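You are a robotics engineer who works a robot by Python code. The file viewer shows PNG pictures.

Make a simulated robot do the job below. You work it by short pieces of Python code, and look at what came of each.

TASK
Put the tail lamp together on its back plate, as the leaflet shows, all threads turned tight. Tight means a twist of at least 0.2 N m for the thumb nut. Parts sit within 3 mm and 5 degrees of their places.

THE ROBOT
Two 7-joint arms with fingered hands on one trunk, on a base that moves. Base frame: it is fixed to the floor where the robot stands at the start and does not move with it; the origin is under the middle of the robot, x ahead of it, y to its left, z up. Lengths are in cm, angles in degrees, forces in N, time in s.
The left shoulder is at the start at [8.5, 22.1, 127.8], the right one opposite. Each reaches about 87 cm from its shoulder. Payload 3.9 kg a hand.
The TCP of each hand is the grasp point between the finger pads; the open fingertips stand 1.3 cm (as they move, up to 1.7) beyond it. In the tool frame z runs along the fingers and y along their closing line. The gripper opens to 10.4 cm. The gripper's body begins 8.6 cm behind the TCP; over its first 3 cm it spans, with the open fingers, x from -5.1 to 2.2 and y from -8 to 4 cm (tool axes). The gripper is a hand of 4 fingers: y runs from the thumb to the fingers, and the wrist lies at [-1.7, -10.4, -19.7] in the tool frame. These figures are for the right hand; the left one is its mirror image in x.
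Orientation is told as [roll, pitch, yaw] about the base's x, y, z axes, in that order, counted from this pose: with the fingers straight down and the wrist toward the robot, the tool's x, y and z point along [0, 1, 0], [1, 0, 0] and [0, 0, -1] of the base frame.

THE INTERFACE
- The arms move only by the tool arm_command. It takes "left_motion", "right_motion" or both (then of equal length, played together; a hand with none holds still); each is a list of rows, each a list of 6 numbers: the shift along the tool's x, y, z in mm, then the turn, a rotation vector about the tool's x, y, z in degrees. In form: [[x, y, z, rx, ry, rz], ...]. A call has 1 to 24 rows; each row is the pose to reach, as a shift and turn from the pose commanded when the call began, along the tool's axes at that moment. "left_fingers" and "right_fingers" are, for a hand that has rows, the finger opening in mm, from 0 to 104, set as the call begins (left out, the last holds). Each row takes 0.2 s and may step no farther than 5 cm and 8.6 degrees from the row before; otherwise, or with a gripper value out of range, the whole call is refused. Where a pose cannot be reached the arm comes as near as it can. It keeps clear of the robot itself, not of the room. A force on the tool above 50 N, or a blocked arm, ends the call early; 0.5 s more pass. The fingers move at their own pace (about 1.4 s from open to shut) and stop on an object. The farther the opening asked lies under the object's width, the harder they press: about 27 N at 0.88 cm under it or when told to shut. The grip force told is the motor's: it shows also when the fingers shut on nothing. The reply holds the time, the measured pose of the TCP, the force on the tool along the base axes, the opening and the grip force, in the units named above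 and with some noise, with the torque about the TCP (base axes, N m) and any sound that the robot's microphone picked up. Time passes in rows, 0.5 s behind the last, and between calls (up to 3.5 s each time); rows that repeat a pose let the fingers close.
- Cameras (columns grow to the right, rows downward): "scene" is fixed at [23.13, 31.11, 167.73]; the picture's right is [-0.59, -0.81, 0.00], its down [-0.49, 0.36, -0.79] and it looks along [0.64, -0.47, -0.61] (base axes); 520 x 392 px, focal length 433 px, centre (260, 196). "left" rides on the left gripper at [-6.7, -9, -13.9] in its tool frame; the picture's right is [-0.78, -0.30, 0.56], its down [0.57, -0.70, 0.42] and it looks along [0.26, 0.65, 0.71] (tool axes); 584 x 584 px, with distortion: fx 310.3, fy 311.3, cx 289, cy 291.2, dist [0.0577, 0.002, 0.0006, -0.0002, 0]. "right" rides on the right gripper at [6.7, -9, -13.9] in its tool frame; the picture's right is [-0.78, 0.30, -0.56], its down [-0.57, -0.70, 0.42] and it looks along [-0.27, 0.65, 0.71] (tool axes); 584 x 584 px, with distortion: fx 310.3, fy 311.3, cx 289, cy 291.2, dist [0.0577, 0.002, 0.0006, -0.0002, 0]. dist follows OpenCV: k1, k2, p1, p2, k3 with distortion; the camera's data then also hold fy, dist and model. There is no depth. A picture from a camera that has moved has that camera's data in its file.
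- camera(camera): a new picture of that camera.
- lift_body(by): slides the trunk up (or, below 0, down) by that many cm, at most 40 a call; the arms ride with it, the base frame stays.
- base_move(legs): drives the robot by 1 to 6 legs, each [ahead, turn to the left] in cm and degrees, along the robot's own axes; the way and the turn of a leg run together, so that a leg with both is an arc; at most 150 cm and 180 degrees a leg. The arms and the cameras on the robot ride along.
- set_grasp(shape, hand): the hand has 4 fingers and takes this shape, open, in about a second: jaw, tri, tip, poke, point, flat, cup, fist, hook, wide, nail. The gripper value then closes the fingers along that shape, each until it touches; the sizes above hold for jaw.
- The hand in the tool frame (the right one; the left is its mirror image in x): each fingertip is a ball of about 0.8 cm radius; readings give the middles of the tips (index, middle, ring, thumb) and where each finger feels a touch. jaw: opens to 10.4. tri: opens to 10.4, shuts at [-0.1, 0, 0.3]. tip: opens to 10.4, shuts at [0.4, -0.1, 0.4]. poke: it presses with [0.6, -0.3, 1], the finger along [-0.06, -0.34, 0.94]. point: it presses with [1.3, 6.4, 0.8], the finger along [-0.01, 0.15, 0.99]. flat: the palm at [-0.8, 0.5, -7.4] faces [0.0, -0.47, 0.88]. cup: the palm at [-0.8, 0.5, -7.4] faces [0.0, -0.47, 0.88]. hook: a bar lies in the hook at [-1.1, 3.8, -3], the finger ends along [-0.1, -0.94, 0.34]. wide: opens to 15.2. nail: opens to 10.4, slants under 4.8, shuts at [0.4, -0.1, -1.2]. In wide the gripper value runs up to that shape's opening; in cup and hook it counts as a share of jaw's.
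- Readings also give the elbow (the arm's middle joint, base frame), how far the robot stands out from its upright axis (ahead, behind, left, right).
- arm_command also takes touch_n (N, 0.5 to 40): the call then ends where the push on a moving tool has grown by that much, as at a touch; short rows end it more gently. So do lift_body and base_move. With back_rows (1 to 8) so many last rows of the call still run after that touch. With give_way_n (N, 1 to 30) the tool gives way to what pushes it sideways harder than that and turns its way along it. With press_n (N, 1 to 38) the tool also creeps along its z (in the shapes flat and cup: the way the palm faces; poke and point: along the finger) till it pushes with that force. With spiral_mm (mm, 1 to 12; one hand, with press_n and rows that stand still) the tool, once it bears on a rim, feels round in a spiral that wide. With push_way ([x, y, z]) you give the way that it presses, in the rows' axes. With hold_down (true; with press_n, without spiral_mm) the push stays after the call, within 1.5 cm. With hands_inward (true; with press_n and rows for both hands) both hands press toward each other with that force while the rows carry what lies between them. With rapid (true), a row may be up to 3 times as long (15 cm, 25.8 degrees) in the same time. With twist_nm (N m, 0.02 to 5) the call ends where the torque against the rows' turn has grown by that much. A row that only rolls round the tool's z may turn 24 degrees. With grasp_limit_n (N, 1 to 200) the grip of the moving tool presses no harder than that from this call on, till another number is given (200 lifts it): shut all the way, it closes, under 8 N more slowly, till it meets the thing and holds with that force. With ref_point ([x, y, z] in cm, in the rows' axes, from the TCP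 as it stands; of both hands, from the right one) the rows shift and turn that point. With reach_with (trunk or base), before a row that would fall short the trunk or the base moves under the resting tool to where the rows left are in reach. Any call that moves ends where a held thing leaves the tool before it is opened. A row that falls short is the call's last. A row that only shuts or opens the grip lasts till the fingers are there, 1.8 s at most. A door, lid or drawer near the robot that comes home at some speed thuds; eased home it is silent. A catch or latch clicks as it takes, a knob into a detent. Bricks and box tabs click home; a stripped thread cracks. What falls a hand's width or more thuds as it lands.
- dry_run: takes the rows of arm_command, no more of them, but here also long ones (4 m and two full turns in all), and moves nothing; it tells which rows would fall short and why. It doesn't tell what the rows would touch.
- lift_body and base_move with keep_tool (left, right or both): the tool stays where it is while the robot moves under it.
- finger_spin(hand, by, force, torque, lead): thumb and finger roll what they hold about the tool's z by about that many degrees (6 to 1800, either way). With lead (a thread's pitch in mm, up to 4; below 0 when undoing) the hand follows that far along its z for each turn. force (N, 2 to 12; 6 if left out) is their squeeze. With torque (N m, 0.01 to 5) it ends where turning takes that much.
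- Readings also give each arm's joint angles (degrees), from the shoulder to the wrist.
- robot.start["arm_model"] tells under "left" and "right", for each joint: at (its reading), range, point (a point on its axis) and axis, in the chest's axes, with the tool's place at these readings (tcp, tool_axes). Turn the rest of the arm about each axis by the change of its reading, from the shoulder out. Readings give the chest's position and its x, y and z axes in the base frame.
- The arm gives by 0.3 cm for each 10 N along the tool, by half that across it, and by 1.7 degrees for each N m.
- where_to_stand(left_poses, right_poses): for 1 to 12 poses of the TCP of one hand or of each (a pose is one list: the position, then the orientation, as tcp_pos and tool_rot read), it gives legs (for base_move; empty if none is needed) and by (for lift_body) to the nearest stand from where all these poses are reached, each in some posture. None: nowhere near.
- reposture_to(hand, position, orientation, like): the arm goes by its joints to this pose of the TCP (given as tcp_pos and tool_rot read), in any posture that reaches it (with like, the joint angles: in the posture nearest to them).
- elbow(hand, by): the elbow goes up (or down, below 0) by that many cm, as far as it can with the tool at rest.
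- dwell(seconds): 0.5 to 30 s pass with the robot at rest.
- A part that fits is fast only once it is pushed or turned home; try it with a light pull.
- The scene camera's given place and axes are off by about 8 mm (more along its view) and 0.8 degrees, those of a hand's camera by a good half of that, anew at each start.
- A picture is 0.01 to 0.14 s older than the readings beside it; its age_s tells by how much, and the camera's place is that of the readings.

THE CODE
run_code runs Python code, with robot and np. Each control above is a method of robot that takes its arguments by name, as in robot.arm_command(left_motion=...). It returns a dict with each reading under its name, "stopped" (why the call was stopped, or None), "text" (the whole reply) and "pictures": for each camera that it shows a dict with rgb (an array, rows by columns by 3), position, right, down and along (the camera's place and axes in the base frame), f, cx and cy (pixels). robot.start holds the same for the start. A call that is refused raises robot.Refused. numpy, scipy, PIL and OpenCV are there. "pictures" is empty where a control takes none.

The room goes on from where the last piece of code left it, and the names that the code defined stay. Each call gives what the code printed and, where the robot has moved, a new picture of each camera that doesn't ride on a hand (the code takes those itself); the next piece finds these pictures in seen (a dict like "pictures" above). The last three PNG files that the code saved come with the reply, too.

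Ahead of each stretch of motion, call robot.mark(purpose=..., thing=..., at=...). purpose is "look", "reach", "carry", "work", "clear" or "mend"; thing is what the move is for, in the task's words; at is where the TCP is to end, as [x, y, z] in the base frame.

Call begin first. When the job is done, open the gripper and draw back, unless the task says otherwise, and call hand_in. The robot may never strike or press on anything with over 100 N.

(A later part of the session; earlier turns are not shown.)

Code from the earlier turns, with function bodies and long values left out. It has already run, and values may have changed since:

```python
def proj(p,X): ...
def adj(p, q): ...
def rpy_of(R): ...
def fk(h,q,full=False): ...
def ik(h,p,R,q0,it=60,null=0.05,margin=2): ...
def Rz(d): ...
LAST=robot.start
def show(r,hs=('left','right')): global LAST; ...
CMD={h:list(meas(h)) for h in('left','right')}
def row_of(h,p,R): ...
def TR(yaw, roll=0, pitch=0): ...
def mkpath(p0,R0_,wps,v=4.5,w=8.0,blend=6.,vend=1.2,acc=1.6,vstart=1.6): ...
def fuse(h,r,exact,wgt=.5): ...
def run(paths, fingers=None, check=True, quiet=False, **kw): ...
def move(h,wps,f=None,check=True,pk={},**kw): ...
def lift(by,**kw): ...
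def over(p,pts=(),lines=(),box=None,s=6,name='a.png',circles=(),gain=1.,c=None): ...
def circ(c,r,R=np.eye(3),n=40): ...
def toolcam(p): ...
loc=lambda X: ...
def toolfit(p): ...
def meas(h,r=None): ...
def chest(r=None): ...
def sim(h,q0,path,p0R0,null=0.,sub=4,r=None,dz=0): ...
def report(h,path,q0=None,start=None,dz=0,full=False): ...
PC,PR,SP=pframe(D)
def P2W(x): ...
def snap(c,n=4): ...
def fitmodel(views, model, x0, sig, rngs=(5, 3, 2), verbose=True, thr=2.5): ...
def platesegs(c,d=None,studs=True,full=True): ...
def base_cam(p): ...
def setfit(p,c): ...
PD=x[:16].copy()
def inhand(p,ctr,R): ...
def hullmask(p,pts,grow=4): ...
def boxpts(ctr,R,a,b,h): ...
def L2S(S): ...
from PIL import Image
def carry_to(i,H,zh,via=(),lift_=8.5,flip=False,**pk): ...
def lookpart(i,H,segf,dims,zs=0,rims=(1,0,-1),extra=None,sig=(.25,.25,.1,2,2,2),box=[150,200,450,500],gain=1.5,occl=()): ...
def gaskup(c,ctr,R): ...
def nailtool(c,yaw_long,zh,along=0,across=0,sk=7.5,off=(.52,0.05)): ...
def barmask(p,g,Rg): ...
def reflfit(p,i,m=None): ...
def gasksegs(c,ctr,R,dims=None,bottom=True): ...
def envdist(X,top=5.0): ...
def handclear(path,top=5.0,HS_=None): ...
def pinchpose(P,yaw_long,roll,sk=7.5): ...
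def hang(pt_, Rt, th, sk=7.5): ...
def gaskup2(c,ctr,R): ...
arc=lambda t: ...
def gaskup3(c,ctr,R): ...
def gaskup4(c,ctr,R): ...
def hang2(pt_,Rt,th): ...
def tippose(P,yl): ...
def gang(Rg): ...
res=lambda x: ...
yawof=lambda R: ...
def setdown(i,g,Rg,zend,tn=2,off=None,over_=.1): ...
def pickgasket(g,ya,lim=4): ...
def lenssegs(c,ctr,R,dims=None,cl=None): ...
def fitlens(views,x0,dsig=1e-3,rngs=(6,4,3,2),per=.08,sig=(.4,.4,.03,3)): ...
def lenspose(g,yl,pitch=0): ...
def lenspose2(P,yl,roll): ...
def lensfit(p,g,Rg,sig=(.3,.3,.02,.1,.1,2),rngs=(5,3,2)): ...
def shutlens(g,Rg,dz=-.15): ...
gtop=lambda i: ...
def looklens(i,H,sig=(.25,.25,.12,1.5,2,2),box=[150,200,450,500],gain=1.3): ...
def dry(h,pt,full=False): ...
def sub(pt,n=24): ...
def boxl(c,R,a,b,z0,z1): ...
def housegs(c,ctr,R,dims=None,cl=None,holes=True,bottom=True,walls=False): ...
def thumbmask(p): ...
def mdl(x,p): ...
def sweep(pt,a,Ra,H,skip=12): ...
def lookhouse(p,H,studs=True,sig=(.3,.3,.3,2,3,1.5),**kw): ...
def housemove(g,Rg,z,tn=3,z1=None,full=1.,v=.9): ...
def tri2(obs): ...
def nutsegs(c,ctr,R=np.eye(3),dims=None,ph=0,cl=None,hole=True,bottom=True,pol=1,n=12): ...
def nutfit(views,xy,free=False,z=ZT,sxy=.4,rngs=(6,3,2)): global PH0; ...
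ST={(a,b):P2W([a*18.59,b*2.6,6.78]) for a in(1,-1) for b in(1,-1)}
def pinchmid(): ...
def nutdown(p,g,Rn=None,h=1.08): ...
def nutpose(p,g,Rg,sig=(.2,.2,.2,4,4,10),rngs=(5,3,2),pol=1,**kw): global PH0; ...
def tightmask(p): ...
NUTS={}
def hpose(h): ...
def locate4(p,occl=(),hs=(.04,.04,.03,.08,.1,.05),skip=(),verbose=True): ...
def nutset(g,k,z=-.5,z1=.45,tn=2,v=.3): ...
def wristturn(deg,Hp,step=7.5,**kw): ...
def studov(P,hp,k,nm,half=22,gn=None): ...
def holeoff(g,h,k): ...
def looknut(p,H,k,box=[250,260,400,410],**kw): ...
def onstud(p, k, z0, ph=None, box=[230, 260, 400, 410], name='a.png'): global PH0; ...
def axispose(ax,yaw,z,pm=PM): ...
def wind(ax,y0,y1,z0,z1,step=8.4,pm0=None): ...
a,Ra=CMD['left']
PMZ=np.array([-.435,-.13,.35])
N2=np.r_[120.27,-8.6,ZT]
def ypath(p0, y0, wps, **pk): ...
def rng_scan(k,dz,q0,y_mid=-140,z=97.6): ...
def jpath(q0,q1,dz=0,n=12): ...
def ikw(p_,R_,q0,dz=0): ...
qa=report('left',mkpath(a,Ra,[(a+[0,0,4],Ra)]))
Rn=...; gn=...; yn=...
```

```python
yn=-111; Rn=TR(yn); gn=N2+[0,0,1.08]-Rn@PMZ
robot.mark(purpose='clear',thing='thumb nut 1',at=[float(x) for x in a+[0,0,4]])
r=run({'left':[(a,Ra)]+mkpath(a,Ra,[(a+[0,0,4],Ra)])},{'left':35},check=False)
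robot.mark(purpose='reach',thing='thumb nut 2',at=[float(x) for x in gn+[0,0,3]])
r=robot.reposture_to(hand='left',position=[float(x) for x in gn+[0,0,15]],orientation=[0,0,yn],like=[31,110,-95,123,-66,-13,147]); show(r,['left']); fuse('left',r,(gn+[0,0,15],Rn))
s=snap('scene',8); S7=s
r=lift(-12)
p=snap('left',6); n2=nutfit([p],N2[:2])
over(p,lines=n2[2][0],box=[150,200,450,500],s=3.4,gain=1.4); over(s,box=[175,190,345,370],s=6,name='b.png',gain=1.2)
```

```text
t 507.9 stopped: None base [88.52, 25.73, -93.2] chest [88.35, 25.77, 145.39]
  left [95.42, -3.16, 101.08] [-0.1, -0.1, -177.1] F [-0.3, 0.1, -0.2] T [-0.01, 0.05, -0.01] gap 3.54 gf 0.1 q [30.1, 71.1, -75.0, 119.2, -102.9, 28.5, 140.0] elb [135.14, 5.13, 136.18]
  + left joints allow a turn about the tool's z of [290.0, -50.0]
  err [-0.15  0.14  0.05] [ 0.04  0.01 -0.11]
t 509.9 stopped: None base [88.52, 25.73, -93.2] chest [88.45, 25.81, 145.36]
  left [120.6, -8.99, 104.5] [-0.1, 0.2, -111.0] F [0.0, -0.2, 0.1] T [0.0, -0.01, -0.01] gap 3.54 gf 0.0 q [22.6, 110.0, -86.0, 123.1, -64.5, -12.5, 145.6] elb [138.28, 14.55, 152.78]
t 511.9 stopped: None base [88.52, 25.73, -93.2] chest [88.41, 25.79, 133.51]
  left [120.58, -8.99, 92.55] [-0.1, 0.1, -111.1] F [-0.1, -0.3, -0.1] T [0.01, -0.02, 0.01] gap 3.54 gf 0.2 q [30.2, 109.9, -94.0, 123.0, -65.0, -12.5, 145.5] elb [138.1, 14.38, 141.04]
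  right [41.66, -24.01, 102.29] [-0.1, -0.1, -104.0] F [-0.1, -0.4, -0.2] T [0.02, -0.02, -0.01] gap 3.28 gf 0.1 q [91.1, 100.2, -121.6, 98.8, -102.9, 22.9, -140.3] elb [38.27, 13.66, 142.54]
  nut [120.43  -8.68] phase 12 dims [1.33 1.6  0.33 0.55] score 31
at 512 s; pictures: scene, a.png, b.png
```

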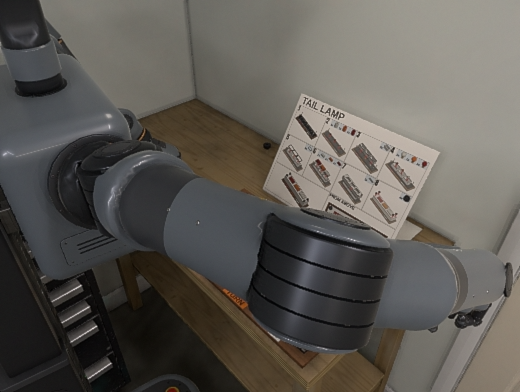

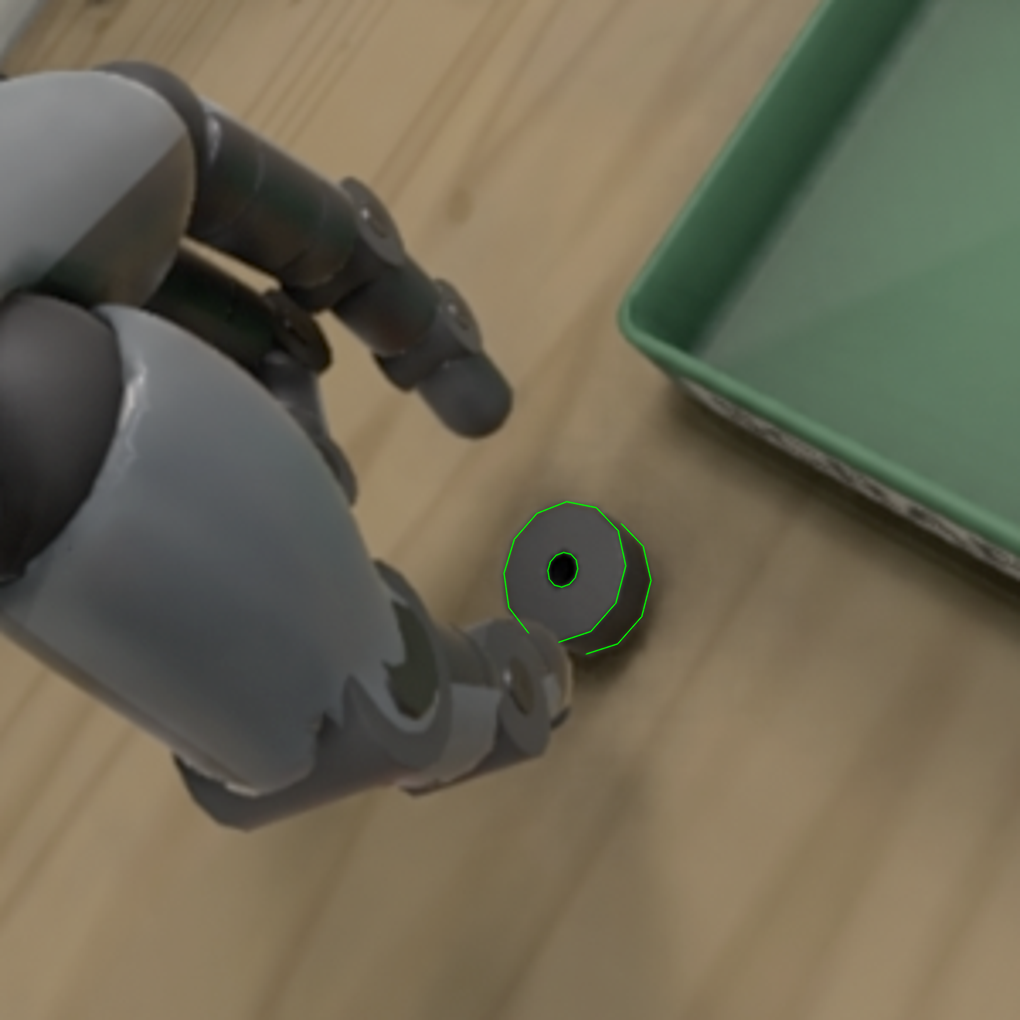

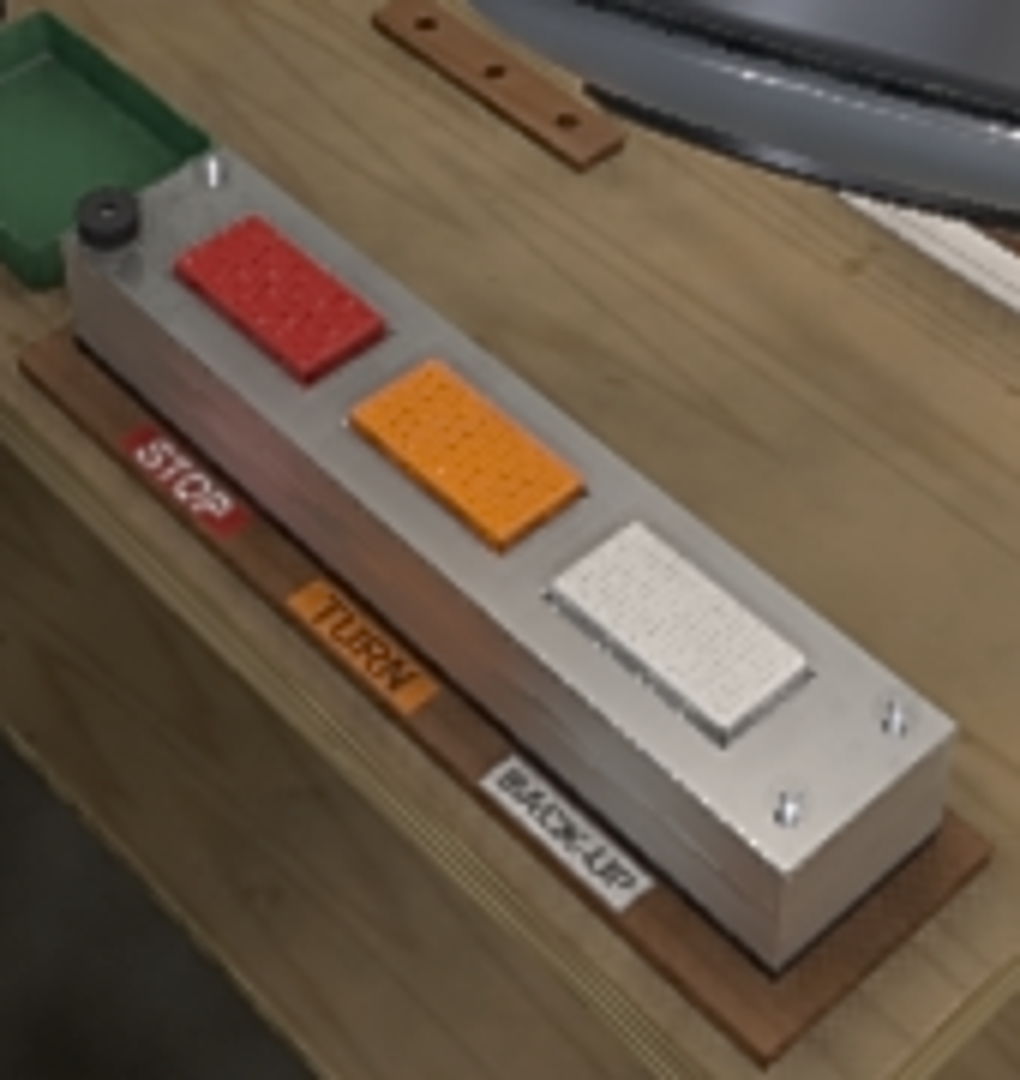

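```python
def picknut(p,n,Rn=None,lim=9):
    r=nutdown(p,n[0],Rn)
    p=snap('left',6); n=nutfit([p],n[0][:2]); a,Ra=toolfit(p); e=Ra.T@(n[0]+[0,0,1.08]-a)-pinchmid(); print('  nut from pinch centre',e.round(2))
    over(p,lines=n[2][0],box=[220,280,380,440],s=4,gain=1.4,name='b.png')
    if r['stopped'] or np.abs(e).max()>.45: return None
    p0,R_=CMD['left']; d=R_@(e*[1,.8,.6])
    r=run({'left':[(p0+d,R_)]*3},{'left':0},grasp_limit_n=lim,check=False)
    p=snap('left',6); g,Rg,ls=nutpose(p,n[0],Rz(n[1]),sig=(.3,.3,.1,2,2,10)); H=inhand(p,g,Rg); print('  in hand',H[0],'tilt',(Rg[:2,2]*57.3).round(1))
    over(p,lines=ls,box=[220,280,380,440],s=5,gain=1.4); return H
Hh=picknut(p,n2)
a,Ra=CMD['left']; Rp=TR(-100); pp=ST[(-1,-1)]+[0,0,1.0]-Rp@Hh[0]
pt=ypath(a,-111,[(a+[0,0,4.5],-111),((110,-20,95),-103),((85,-22,97),-100),((66,-18,101),-100),(pp+[.7,-.6,1.5],-100),(pp,-100)],v=4.7,vstart=.9,vend=.6,acc=1.3); report('left',pt); dry('left',pt); print(np.array([x_ for x_,_ in pt]).round(1)[-8:])
```

```text
rows 6
t 513.6 stopped: None base [88.52, 25.73, -93.2] chest [88.42, 25.76, 133.51]
  left [120.63, -8.83, 89.43] [-0.2, 0.1, -111.0] F [0.8, -0.2, 1.4] T [-0.03, 0.05, -0.01] gap 3.54 gf 0.0 q [28.4, 103.8, -94.3, 117.7, -66.5, -14.7, 146.4] elb [138.65, 13.0, 138.09]
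  + left_touch [[-1.28, 2.47, 1.33], None, None, None]
  + left joints allow a turn about the tool's z of [0.0, -130.0]
  err [ 0.09  0.06 -0.04] [0.15 0.06 0.04]
  nut [120.48  -8.59] phase 12 dims [1.32 1.6  0.33 0.55] score 25
  nut from pinch centre [0.   0.02 0.01]
t 514.9 stopped: None base [88.52, 25.73, -93.2] chest [88.41, 25.78, 133.5]
  left [120.6, -8.82, 89.42] [-0.2, 0.1, -111.0] F [0.7, 0.4, 1.7] T [-0.02, 0.02, 0.03] gap 1.93 gf 8.9 q [28.4, 103.7, -94.3, 117.7, -66.3, -14.8, 146.2] elb [138.68, 12.98, 137.95]
  + left_mean force [-0.17, -0.62, 2.17]
  + left_touch [[-0.82, 1.2, 0.64], None, None, [0.01, -1.29, 0.38]]
  + right_mean force [0.02, 0.25, 0.32]
  + left joints allow a turn about the tool's z of [0.0, -130.0]
  err [ 0.01  0.05 -0.02] [0.1  0.05 0.04]
  fit n=46 inl=43 med=0.16 x [-0.012, -0.091, 0.035, -0.25, -0.694, -5.396] sd [0.02, 0.06, 0.08, 0.98, 1.24, 3.13]
  in hand [-0.4  -0.03  1.34] tilt [-0.7  0.3]
left rows 20 link-axis dist {'chest': 24.5, 'studs': 19.4, 'bench': 16.5, 'leaf': 31.4} min elbow z 122.3 ikerr 0.0 margins [94 16 51 11 97 24 25] end q [ 70  -6 -89  85  29 -88 104] elb [ 97.  -8. 122.]
every row is in reach
[[ 77.2 -20.4  98.6]
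 [ 72.8 -19.4  99.6]
 [ 68.4 -18.5 100.5]
 [ 64.8 -16.7 100.9]
 [ 62.2 -14.7 100.8]
 [ 60.5 -13.1 100.7]
 [ 59.7 -12.5  99.7]
 [ 59.5 -12.3  99.2]]
at 515 s; pictures: scene, b.png, a.png
```

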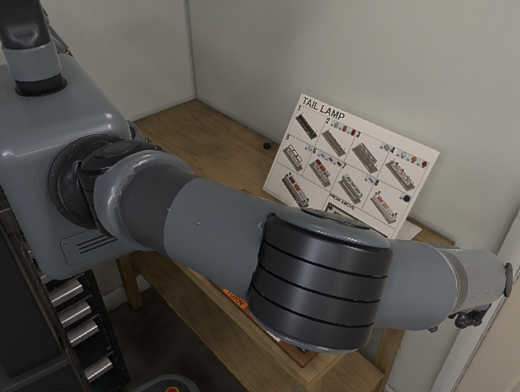

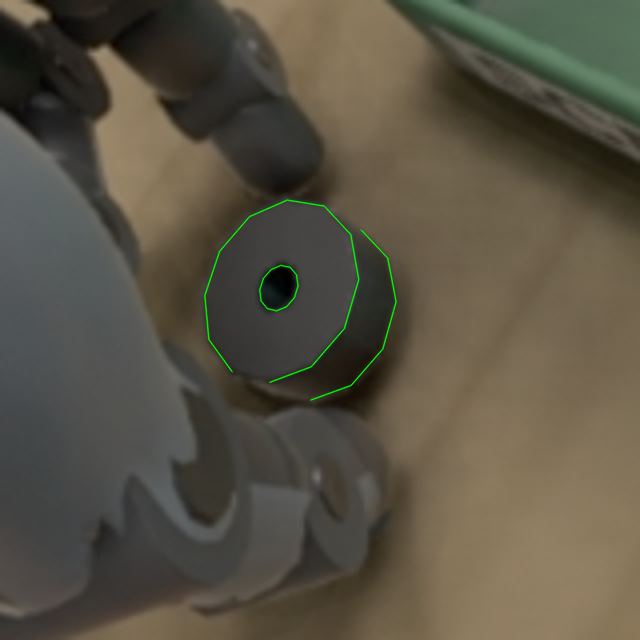

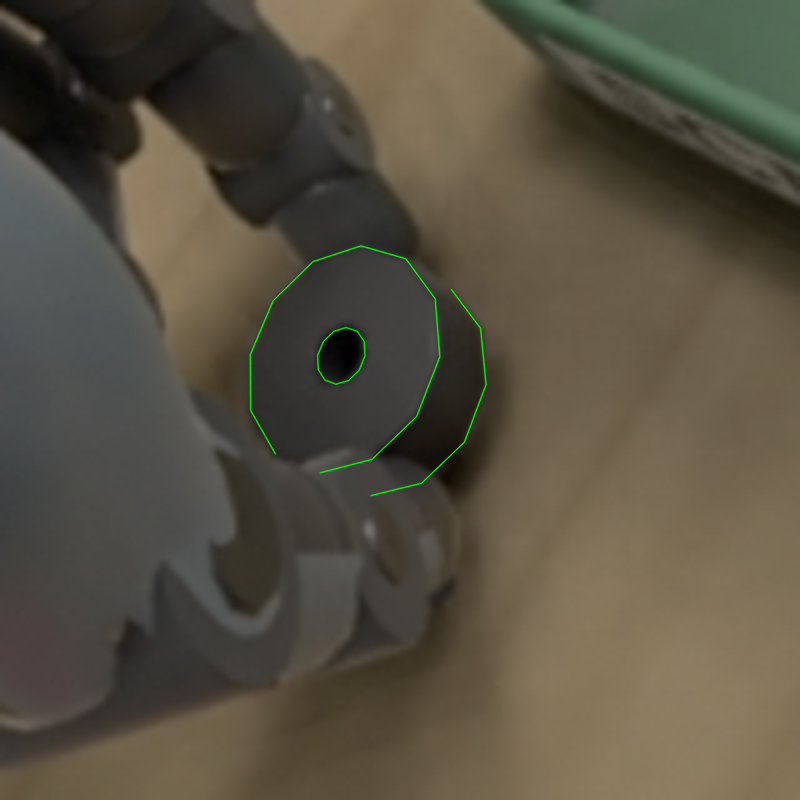

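```python
robot.mark(purpose='carry',thing='thumb nut 2',at=[float(x) for x in pp])
r=run({'left':pt})
HP=np.array([-.06,.05,.33,0,0,.35])
def locate4(p,occl=(),hs=(.06,.08,.1,.15,.3,.25),skip=(),verbose=True):
    c=base_cam(p); m0=p['mask']; m=m0.copy() if p['tips'][3][1]<-4 else tightmask(p)|hullmask(p,[toolcam(p)[0]+toolcam(p)[1]@(np.array(p['tips'][3])+[x_,y_,z_]) for x_ in(-1.1,1.1) for y_,z_ in((-1,1),(.8,1),(-2.2,-3))],2)
    for pts in occl: m=m|hullmask(p,pts,3)
    for k in NUTS: m=m|hullmask(p,list(circ(ST[k]+[0,0,.45],1.4))+list(circ(ST[k]+[0,0,-.7],1.4)),2)
    lu,v0,v1,lz,su,sv,sr,sh,sp,pu,pv,bu,bn,bf,bz,lo=PD; g0,R0=hpose(HP); cl=R0.T@(c['position']-g0); cp_=loc(c['position'])
    S=platesegs(c,studs=False,full=False) if cp_[1]>4.5 else []
    # the board's outline where the housing does not hide it
    hull=hullmask(p,boxpts(g0,R0,20,4.2,5.38),3)
    for A_,B_ in [((s_*bu,bf),(s_*bu,bn)) for s_ in(1,-1) if cp_[0]*s_<bu]+([((-bu,bf),(bu,bf))] if cp_[1]>bf else []):
        for i in range(6):
            a_,b_=[P2W([*(np.array(A_)+(np.array(B_)-A_)*t),bz]) for t in(i/6,(i+1)/6)]; U=proj(c,np.array([a_,b_])).astype(int)
            if (U>=0).all() and (U<584).all() and not hull[U[:,1],U[:,0]].any(): S.append((a_,b_))
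    def mdl(x,p):
        g_,R_=hpose(HP+x[6:]); return adj(c,x[:6]),S+housegs(c,g_,R_,cl=cl,holes=False,walls=True)
    p['mask']=m; x,sd=fitmodel([p],mdl,np.zeros(12),[.12]*3+[.08]*3+list(hs),rngs=(6,3,2),verbose=verbose); setfit(p,adj(c,x[:6])); p['mask']=m0
    return HP+x[6:],L2S(mdl(x,p)[1])
p=snap('left',6); L122=p; g,Rg,Hn,d=looknut(p,Hh,(-1,-1),box=[120,230,440,584])
over(p,box=[270,320,350,470],s=7,name='b.png',gain=1.2,lines=[circ(ST[k],.29) for k in((-1,-1),(-1,1))])
```

```text
t 519.3 stopped: None base [88.52, 25.73, -93.2] chest [88.42, 25.92, 133.45]
  left [59.4, -12.32, 99.05] [0.1, -0.3, -100.2] F [0.3, 0.0, -0.4] T [0.01, 0.02, -0.01] gap 1.99 gf 9.5 q [75.9, -5.6, -93.1, 86.4, 34.8, -86.2, 109.2] elb [96.81, -8.44, 124.63]
  + left_touch [[-0.89, 1.07, 0.47], None, None, [-0.08, -1.25, 0.33]]
  + left joints allow a turn about the tool's z of [80.0, -20.0]
  err [-0.08 -0.01 -0.17] [-0.29  0.04 -0.05]
  fit n=37 inl=37 med=0.18 x [-0.059, 0.008, 0.041, 0.247, -0.025, 0.213] sd [0.03, 0.05, 0.07, 1.6, 1.76, 3.21]
  nut base from hole axis/stud top [-0.1  -0.11  0.89] tilt [-0.8  0.5] in hand [-0.46 -0.04  1.3 ] housing [-0.04  0.02  0.27 -0.15 -0.08  0.16]
at 519 s; pictures: scene, a.png, b.png
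```

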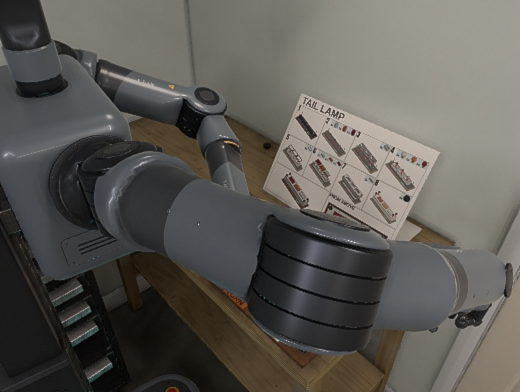

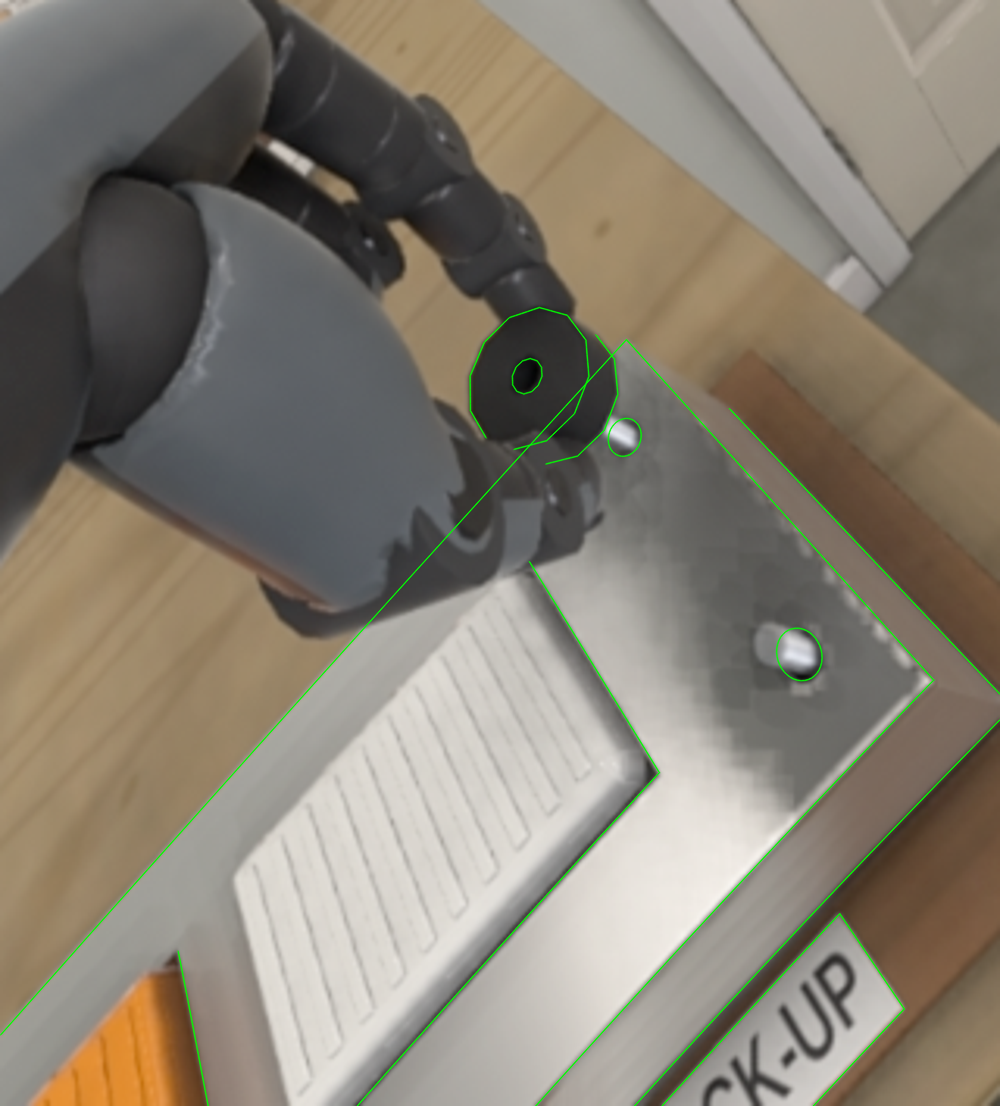

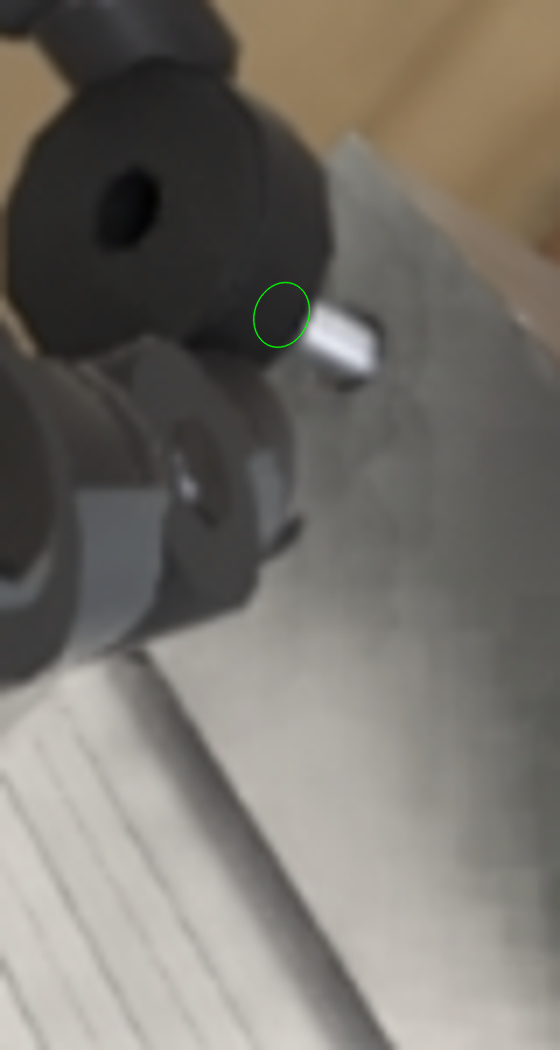

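```python
hb=np.array([-.04,.02,.27,-.15,-.08,.16])
Image.fromarray(np.vstack([studov(p,hb,k,'') for k in((-1,-1),(-1,1))])).save('a.png')
print(PR.T@(g-ST[(-1,-1)]),d)
```

```text
[-0.14 -0.03  1.  ] [-0.1  -0.11  0.89]
at 519 s; pictures: a.png
```

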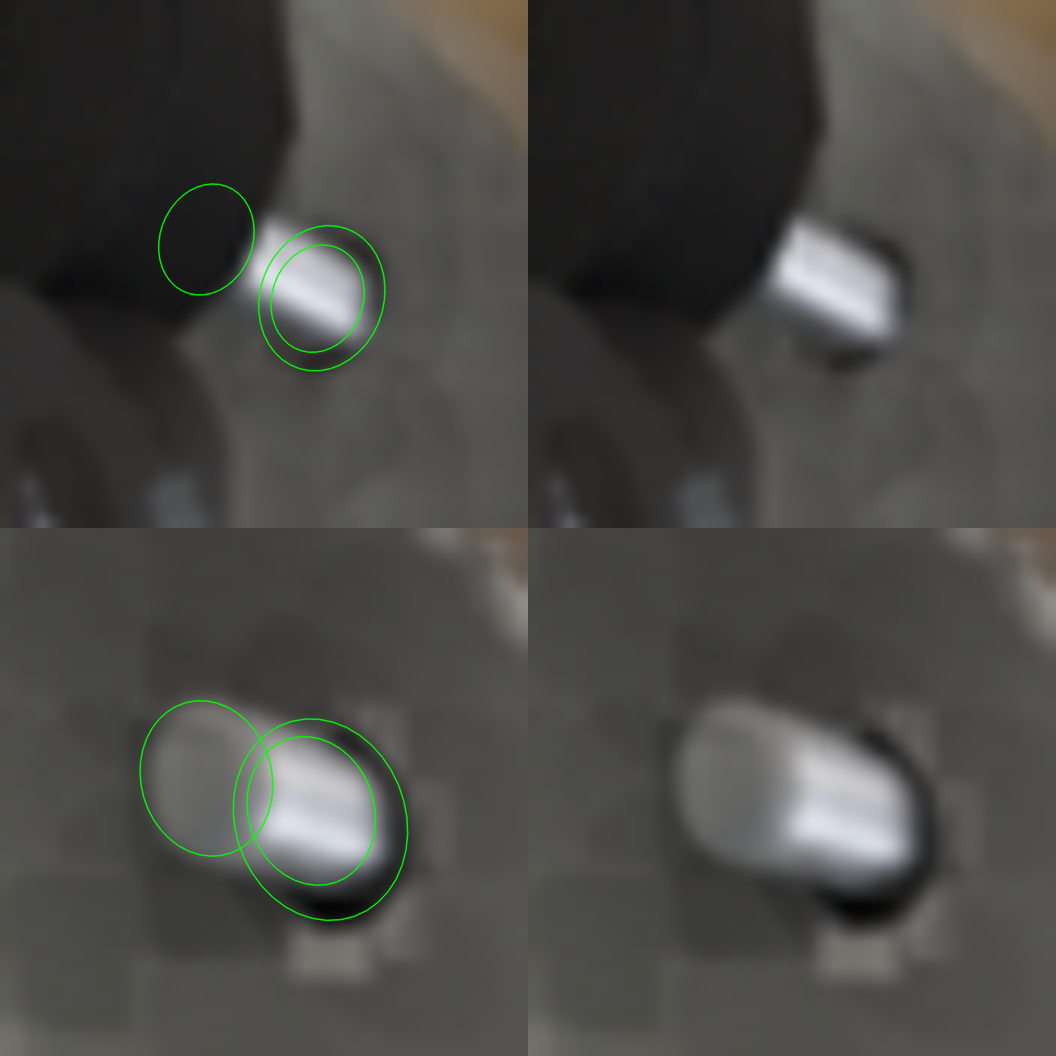

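```python
def nutset(d,z=-.9,z1=.45,tn=2,v=.3):
    p0,R_=CMD['left']; sh=-PR@np.array(d); W=([(p0+sh+[0,0,z1],R_)] if z1 is not None else [])+[(p0+sh+[0,0,z],R_)]
    return move('left',W,touch_n=tn,pk=dict(v=v,blend=.1,vend=v*.7,vstart=v,acc=.1))
Hh=Hn; r=nutset([-.12,-.06,.95])
p=snap('left',6); g,Rg,Hn,d=looknut(p,Hh,(-1,-1)); print(PR.T@(g-ST[(-1,-1)]))
```

```text
rows 7
t 521.5 stopped: stopped in row 7 (left hand): the force on the tool changed by as much as was asked; the commanded pose now lies on the row's line, as far along as the tool got base [88.52, 25.73, -93.2] chest [88.42, 25.9, 133.49]
  left [59.62, -12.21, 97.38] [0.0, -0.3, -100.2] F [-0.3, -1.4, 0.6] T [-0.04, 0.01, 0.04] gap 1.85 gf 9.2 q [77.8, -6.0, -96.9, 85.3, 36.7, -82.9, 112.4] elb [96.41, -8.52, 125.02]
  + left_touch [[-0.68, 1.26, 0.39], None, None, [-0.09, -1.23, 0.3]]
  + left joints allow a turn about the tool's z of [80.0, -20.0]
  + stopped in row 7 (left hand) the force on the tool changed by as much as was asked; the commanded pose now lies on the row's line, as far along as the tool got
  fit n=37 inl=35 med=0.17 x [0.049, -0.058, -0.014, 0.542, 0.719, -0.409] sd [0.03, 0.05, 0.07, 1.28, 1.9, 3.47]
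  nut base from hole axis/stud top [ 0.06 -0.09 -0.95] tilt [-0.1 -0.2] in hand [-0.42  0.01  1.32] housing [-0.03  0.01  0.26 -0.2  -0.05  0.12]
[ 0.02 -0.01 -0.87]
at 522 s; pictures: scene, a.png
```

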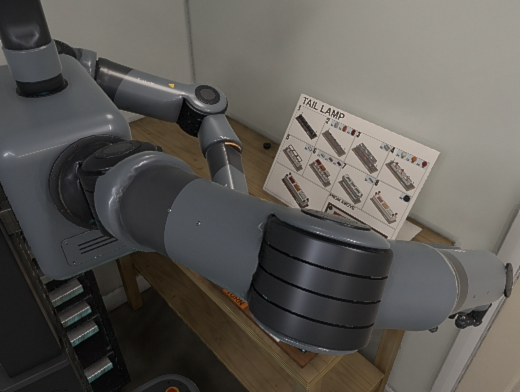

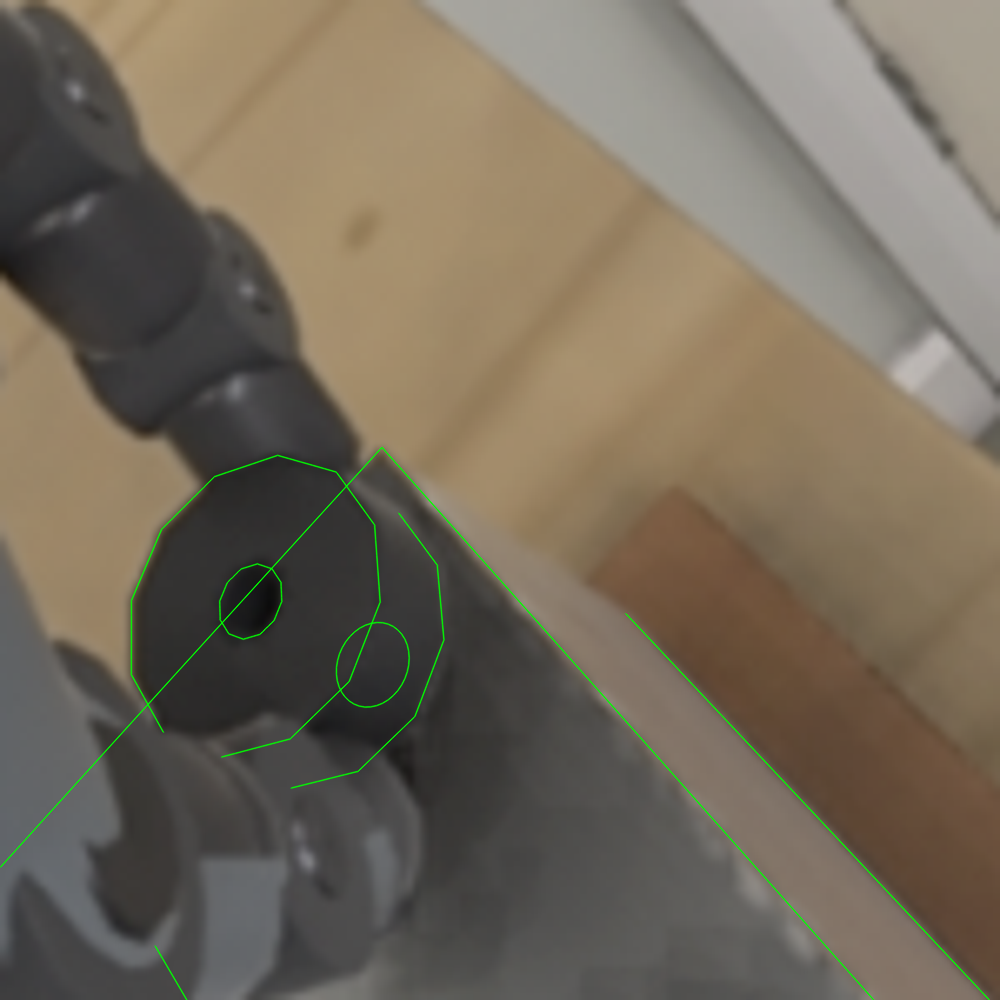

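```python
Hh=Hn; p0,R_=CMD['left']; AX=p0+R_@np.r_[Hh[0][:2],0]+[0,-.05,0]; y0=rpy_of(R_)[2]; pm0=R_.T@(AX-p0); pm0[2]=0; print(AX,pm0)
w1=wind(AX,y0,-240,p0[2],p0[2],pm0=pm0); qe=report('left',w1,full=True); dry('left',w1)
```

```text
[ 59.17 -12.13  97.17] [-0.41  0.05  0.  ]
left rows 17 link-axis dist {'chest': 41.3, 'studs': 21.2, 'bench': 23.3, 'leaf': 27.1} min elbow z 126.0 ikerr 0.0 margins [67  8 32 39 47 37 65] end q [ 82 -14 -78  41 116 -72 -84] elb [ 92.  -6. 128.]
[ 60. -12.  97.] [ 79.  -3. -98.  88.  36. -77. 107.] 0.0 elb [ 98.  -9. 126.] wr [ 64.  -3. 117.]
[ 60. -12.  97.] [ 80.  -0. -99.  90.  35. -71. 101.] 0.0 elb [ 99. -10. 127.] wr [ 66.  -4. 117.]
[ 59. -12.  97.] [  80.    2. -100.   92.   34.  -65.   95.] 0.0 elb [100. -11. 127.] wr [ 67.  -5. 117.]
[ 59. -12.  97.] [  81.    4. -101.   93.   34.  -58.   89.] 0.0 elb [101. -11. 128.] wr [ 68.  -6. 117.]
[ 59. -13.  97.] [  83.    6. -101.   93.   35.  -51.   82.] 0.0 elb [101. -11. 129.] wr [ 69.  -7. 117.]
[ 59. -13.  97.] [  84.    7. -102.   93.   38.  -44.   75.] 0.0 elb [102. -12. 130.] wr [ 69.  -9. 117.]
[ 59. -13.  97.] [  86.    8. -104.   92.   42.  -37.   67.] 0.0 elb [102. -12. 131.] wr [ 70. -10. 117.]
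[ 59. -13.  97.] [  89.    8. -106.   91.   48.  -29.   57.] 0.0 elb [101. -12. 132.] wr [ 70. -12. 117.]
[ 59. -13.  97.] [  94.    7. -109.   90.   59.  -21.   46.] 0.0 elb [100. -12. 134.] wr [ 70. -13. 117.]
[ 59. -13.  97.] [ 103.    4. -114.   88.   79.  -11.   29.] 0.0 elb [ 98. -11. 138.] wr [ 69. -15. 117.]
[ 59. -13.  97.] [  97.    5. -105.   84.  101.  -20.   -5.] 0.0 elb [ 99. -11. 135.] wr [ 69. -16. 117.]
[ 59. -12.  97.] [ 90.   5. -97.  79. 107. -30. -25.] 0.0 elb [ 99. -11. 132.] wr [ 68. -17. 117.]
[ 59. -12.  97.] [ 86.   3. -92.  74. 111. -39. -40.] 0.0 elb [ 99. -11. 130.] wr [ 67. -19. 117.]
[ 59. -12.  97.] [ 83.  -0. -87.  68. 114. -48. -52.] 0.0 elb [ 98. -10. 129.] wr [ 66. -20. 117.]
[ 59. -12.  97.] [ 82.  -4. -84.  60. 116. -56. -64.] 0.0 elb [ 97.  -9. 128.] wr [ 65. -21. 117.]
[ 59. -12.  97.] [ 82.  -9. -81.  52. 117. -64. -74.] 0.0 elb [ 95.  -8. 128.] wr [ 64. -22. 117.]
[ 59. -12.  97.] [ 82. -15. -78.  41. 117. -72. -85.] 0.0 elb [ 92.  -6. 128.] wr [ 63. -22. 117.]
every row is in reach
at 522 s; pictures: scene
```

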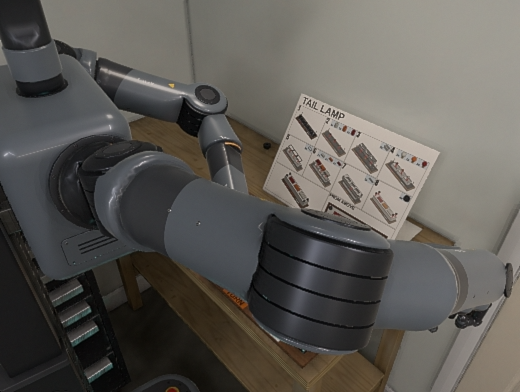

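```python
robot.mark(purpose='work',thing='thumb nut 2',at=[59.3,-12.4,97.2])
r=robot.elbow(hand='left',by=-4.5); show(r,['left'])
def chk(pt,j6=15):
    o=sim('left',LAST['left_joint angles'],pt,CMD['left']); qs=np.array([x[0] for x in o]); er=max(x[1] for x in o)
    ok=er<.3 and qs[:,1].min()>-13.5 and np.abs(qs[:,5]).min()>j6
    if not ok: print('  CHECK failed: err %.1f j2 %.0f j6 %.0f'%(er,qs[:,1].min(),np.abs(qs[:,5]).min()))
    return ok
def brief(r,tag):
    print('  %s t %.0f yaw %.0f z %.2f F %s Tz %.2f gap %.2f gf %.1f q %s %s'%(tag,r['clock'],r['left_tool_rot'][2],r['left_tcp_pos'][2],r['left_wrist_force'],r['left_ft_torque'][2],r['left_finger_gap'],r['left_gripper_force'],np.round(r['left_joint angles']).astype(int).tolist(),r['stopped'] or ''),[ (k,r[k]) for k in r if 'sound' in k or 'hear' in k or 'micro' in k])
def qrun(pt,f=None,**kw):
    # quiet run that keeps the exact commanded pose
    global LAST
    a={'left_motion':[row_of('left',p_,R_) for p_,R_ in pt]}
    t=robot.dry_run(**a)['text']
    if 'fall short' in t: print(t); raise RuntimeError('short')
    if f is not None: a['left_fingers']=f
    r=robot.arm_command(**a,**kw); LAST=r
    if r['stopped'] or 'press_n' in kw:
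        m,Rm=meas('left')
        if r['stopped']: CMD['left']=[m,Rm]
        else: CMD['left']=[np.r_[pt[-1][0][:2],m[2]],pt[-1][1]]
    else: CMD['left']=[pt[-1][0],pt[-1][1]]
    return r
z=p0[2]; w1=wind(AX,y0,-230,z,z,pm0=pm0); assert chk(w1)
r=qrun(w1,press_n=2); brief(r,'turn'); TURNED=abs(-230-y0); print(r['left_touch'])
p=snap('left',4); g,ph=onstud(p,(-1,-1),-.9)
```

```text
t 522.4 stopped: None base [88.52, 25.73, -93.2] chest [88.4, 25.91, 133.42]
  left [59.62, -12.17, 97.4] [0.0, -0.2, -100.1] F [-0.6, -1.9, -0.5] T [-0.01, -0.01, 0.03] gap 1.86 gf 9.1 q [66.3, -7.1, -90.6, 83.4, 25.9, -88.0, 103.8] elb [97.67, -6.6, 120.41]
  + left_touch [[-0.63, 1.24, 0.41], None, None, [-0.09, -1.21, 0.3]]
  turn t 526 yaw 130 z 97.15 F [0.4, 0.3, 0.9] Tz 0.03 gap 1.86 gf 8.5 q [78, -8, -77, 55, 109, -65, -70]  []
[[-0.68, 1.12, 0.33], None, None, [-0.06, -1.25, 0.36]]
  nut gap to housing 0.11 off [ 0.01 -0.06] phase 10 score 26 in tool [-0.44 -0.04  1.34] housing [-0.04  0.06  0.24 -0.28 -0.3   0.49]
at 526 s; pictures: scene, a.png
```

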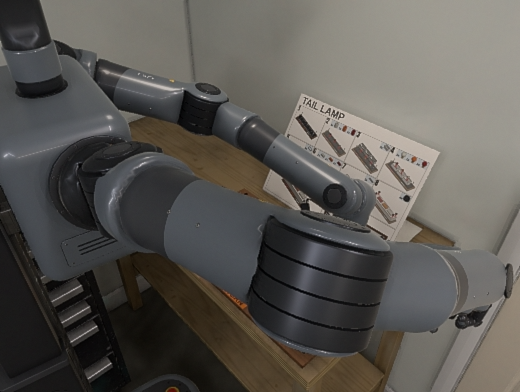

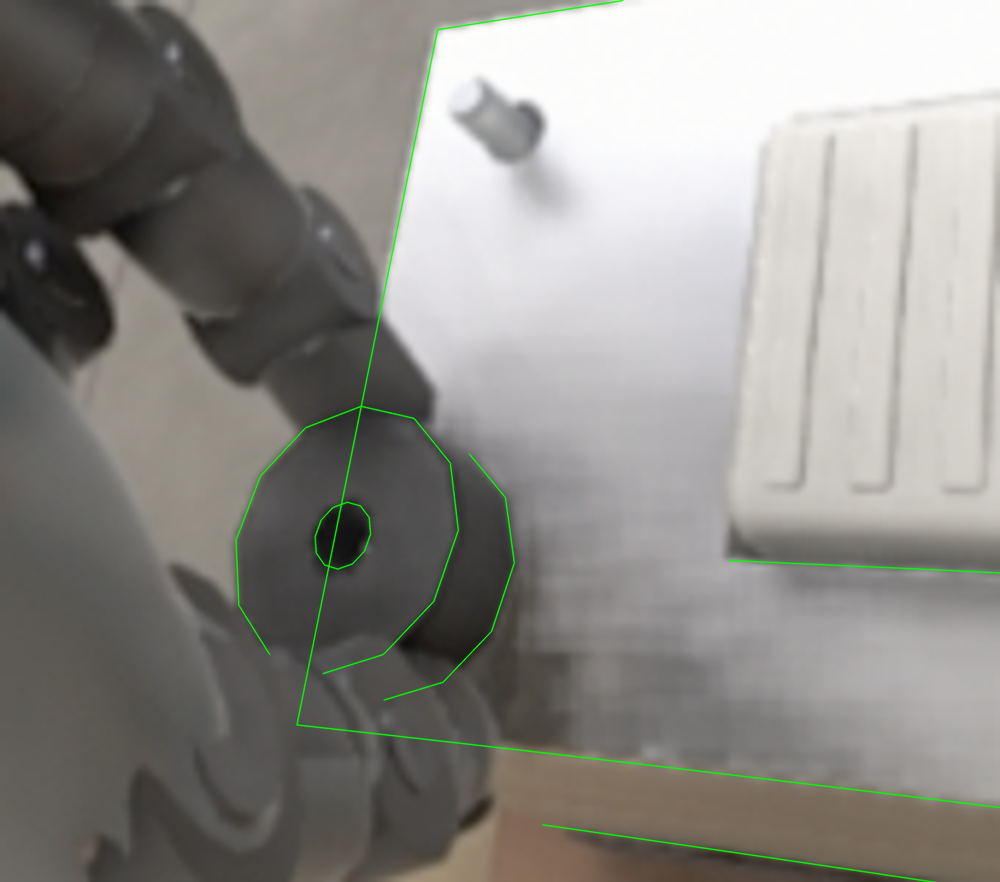

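```python
YC=-230.
def strokes(n,ya,yb,tw=.13,lim=9,gap=32,up=.02,j6=15,step=8.4):
    # from the present yaw YC: open and wind back to ya, shut and turn to yb
    global YC,TURNED
    for i in range(n):
        p0,R_=CMD['left']; z=p0[2]; pm0=R_.T@(AX-p0); pm0[2]=0
        if abs(YC-ya)>1:
            w=[(p0,R_)]+wind(AX,YC,ya,z,z+up,pm0=pm0,step=step)
            if not chk(w,j6): return 'check'
            r=qrun(w,gap); YC=ya; brief(r,'back')
            if r['stopped'] or np.linalg.norm(r['left_wrist_force'])>4: return 'back'
        p0,R_=CMD['left']; z=p0[2]; w=[(p0,R_)]+wind(AX,ya,yb,z,z-abs(yb-ya)/3600,step=step)
        if not chk(w,j6): return 'check'
        r=qrun(w,0,grasp_limit_n=lim,twist_nm=tw); y=r['left_tool_rot'][2]; y=y-360*round((y-(ya+yb)/2)/360); YC=y if r['stopped'] else yb; TURNED+=ya-YC; brief(r,'turn %d'%TURNED)
        if r['stopped']: return 'stop'
        if np.linalg.norm(r['left_wrist_force'])>5: return 'force'
print(strokes(4,-95,-230))
p=snap('left',4); g,ph=onstud(p,(-1,-1),-1.05)
```

```text
back t 531 yaw -95 z 97.19 F [0.1, -0.3, 0.5] Tz -0.03 gap 3.12 gf 0.0 q [75, -8, -95, 82, 35, -87, 114]  []
  turn 264 t 536 yaw 130 z 97.09 F [2.3, 0.5, 1.0] Tz 0.03 gap 2.03 gf 9.0 q [80, -8, -80, 54, 114, -62, -71]  []
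  back t 540 yaw -95 z 97.11 F [-0.7, 0.4, 0.1] Tz 0.00 gap 3.28 gf 0.0 q [78, -8, -96, 83, 39, -86, 116]  []
  CHECK failed: err 0.0 j2 -8 j6 11
check
  nut gap to housing 0.21 off [0.03 0.02] phase 27 score 29 in tool [-0.48 -0.06  1.23] housing [-0.06 -0.02  0.29 -0.06 -0.14  0.17]
at 540 s; pictures: scene, a.png
```

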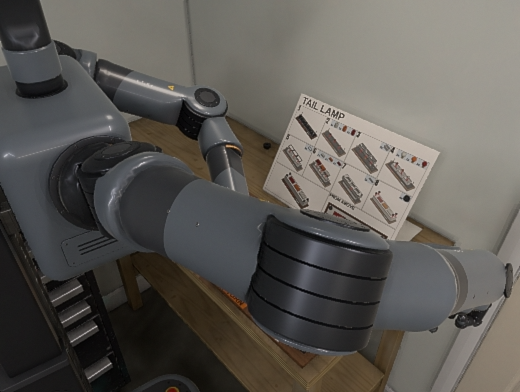

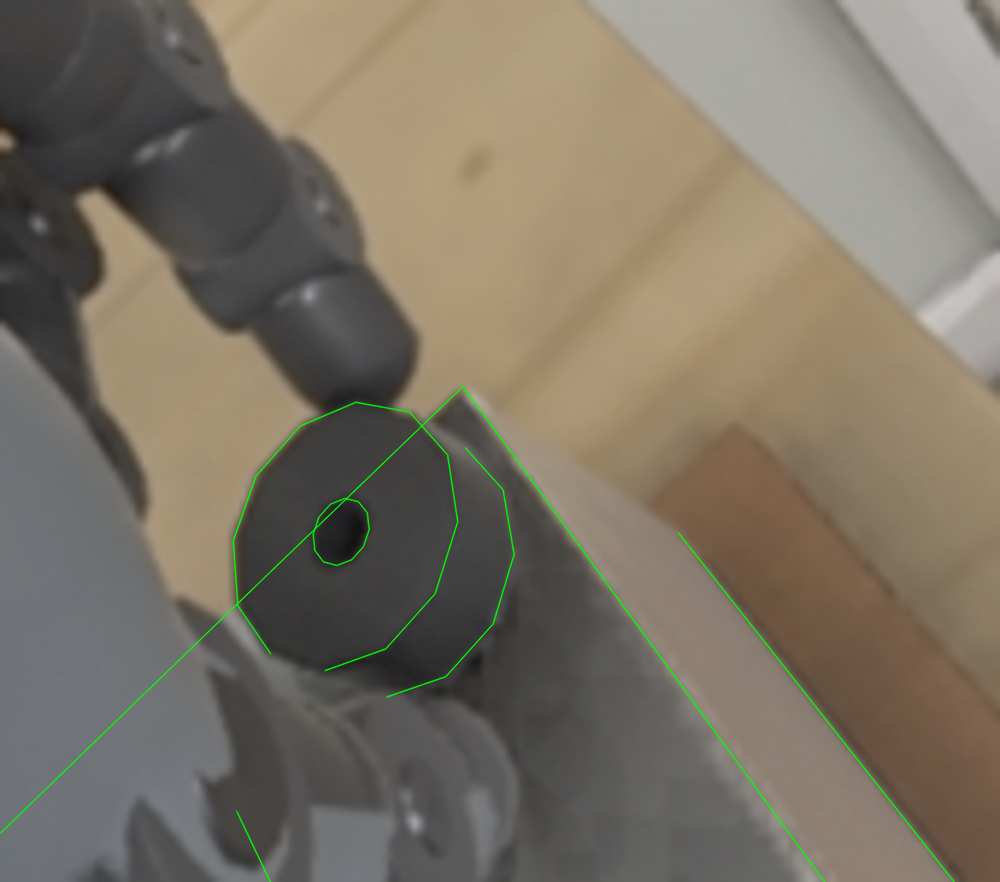

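```python
print(strokes(4,-95,-230,up=.06,j6=4))
p=snap('left',4); g,ph=onstud(p,(-1,-1),-1.05)
```

```text
turn 399 t 545 yaw 130 z 97.12 F [3.8, -0.1, -0.2] Tz 0.00 gap 1.93 gf 9.1 q [82, -8, -82, 53, 116, -62, -72]  []
  back t 550 yaw -95 z 97.21 F [0.0, -0.2, -0.8] Tz 0.04 gap 3.18 gf 0.0 q [80, -8, -98, 83, 40, -84, 117]  []
  CHECK failed: err 1.6 j2 -18 j6 5
check
  nut gap to housing 0.25 off [0.04 0.03] phase 15 score 28 in tool [-0.51 -0.17  1.25] housing [-0.08 -0.02  0.25 -0.19 -0.06  0.14]
at 551 s; pictures: scene, a.png
```

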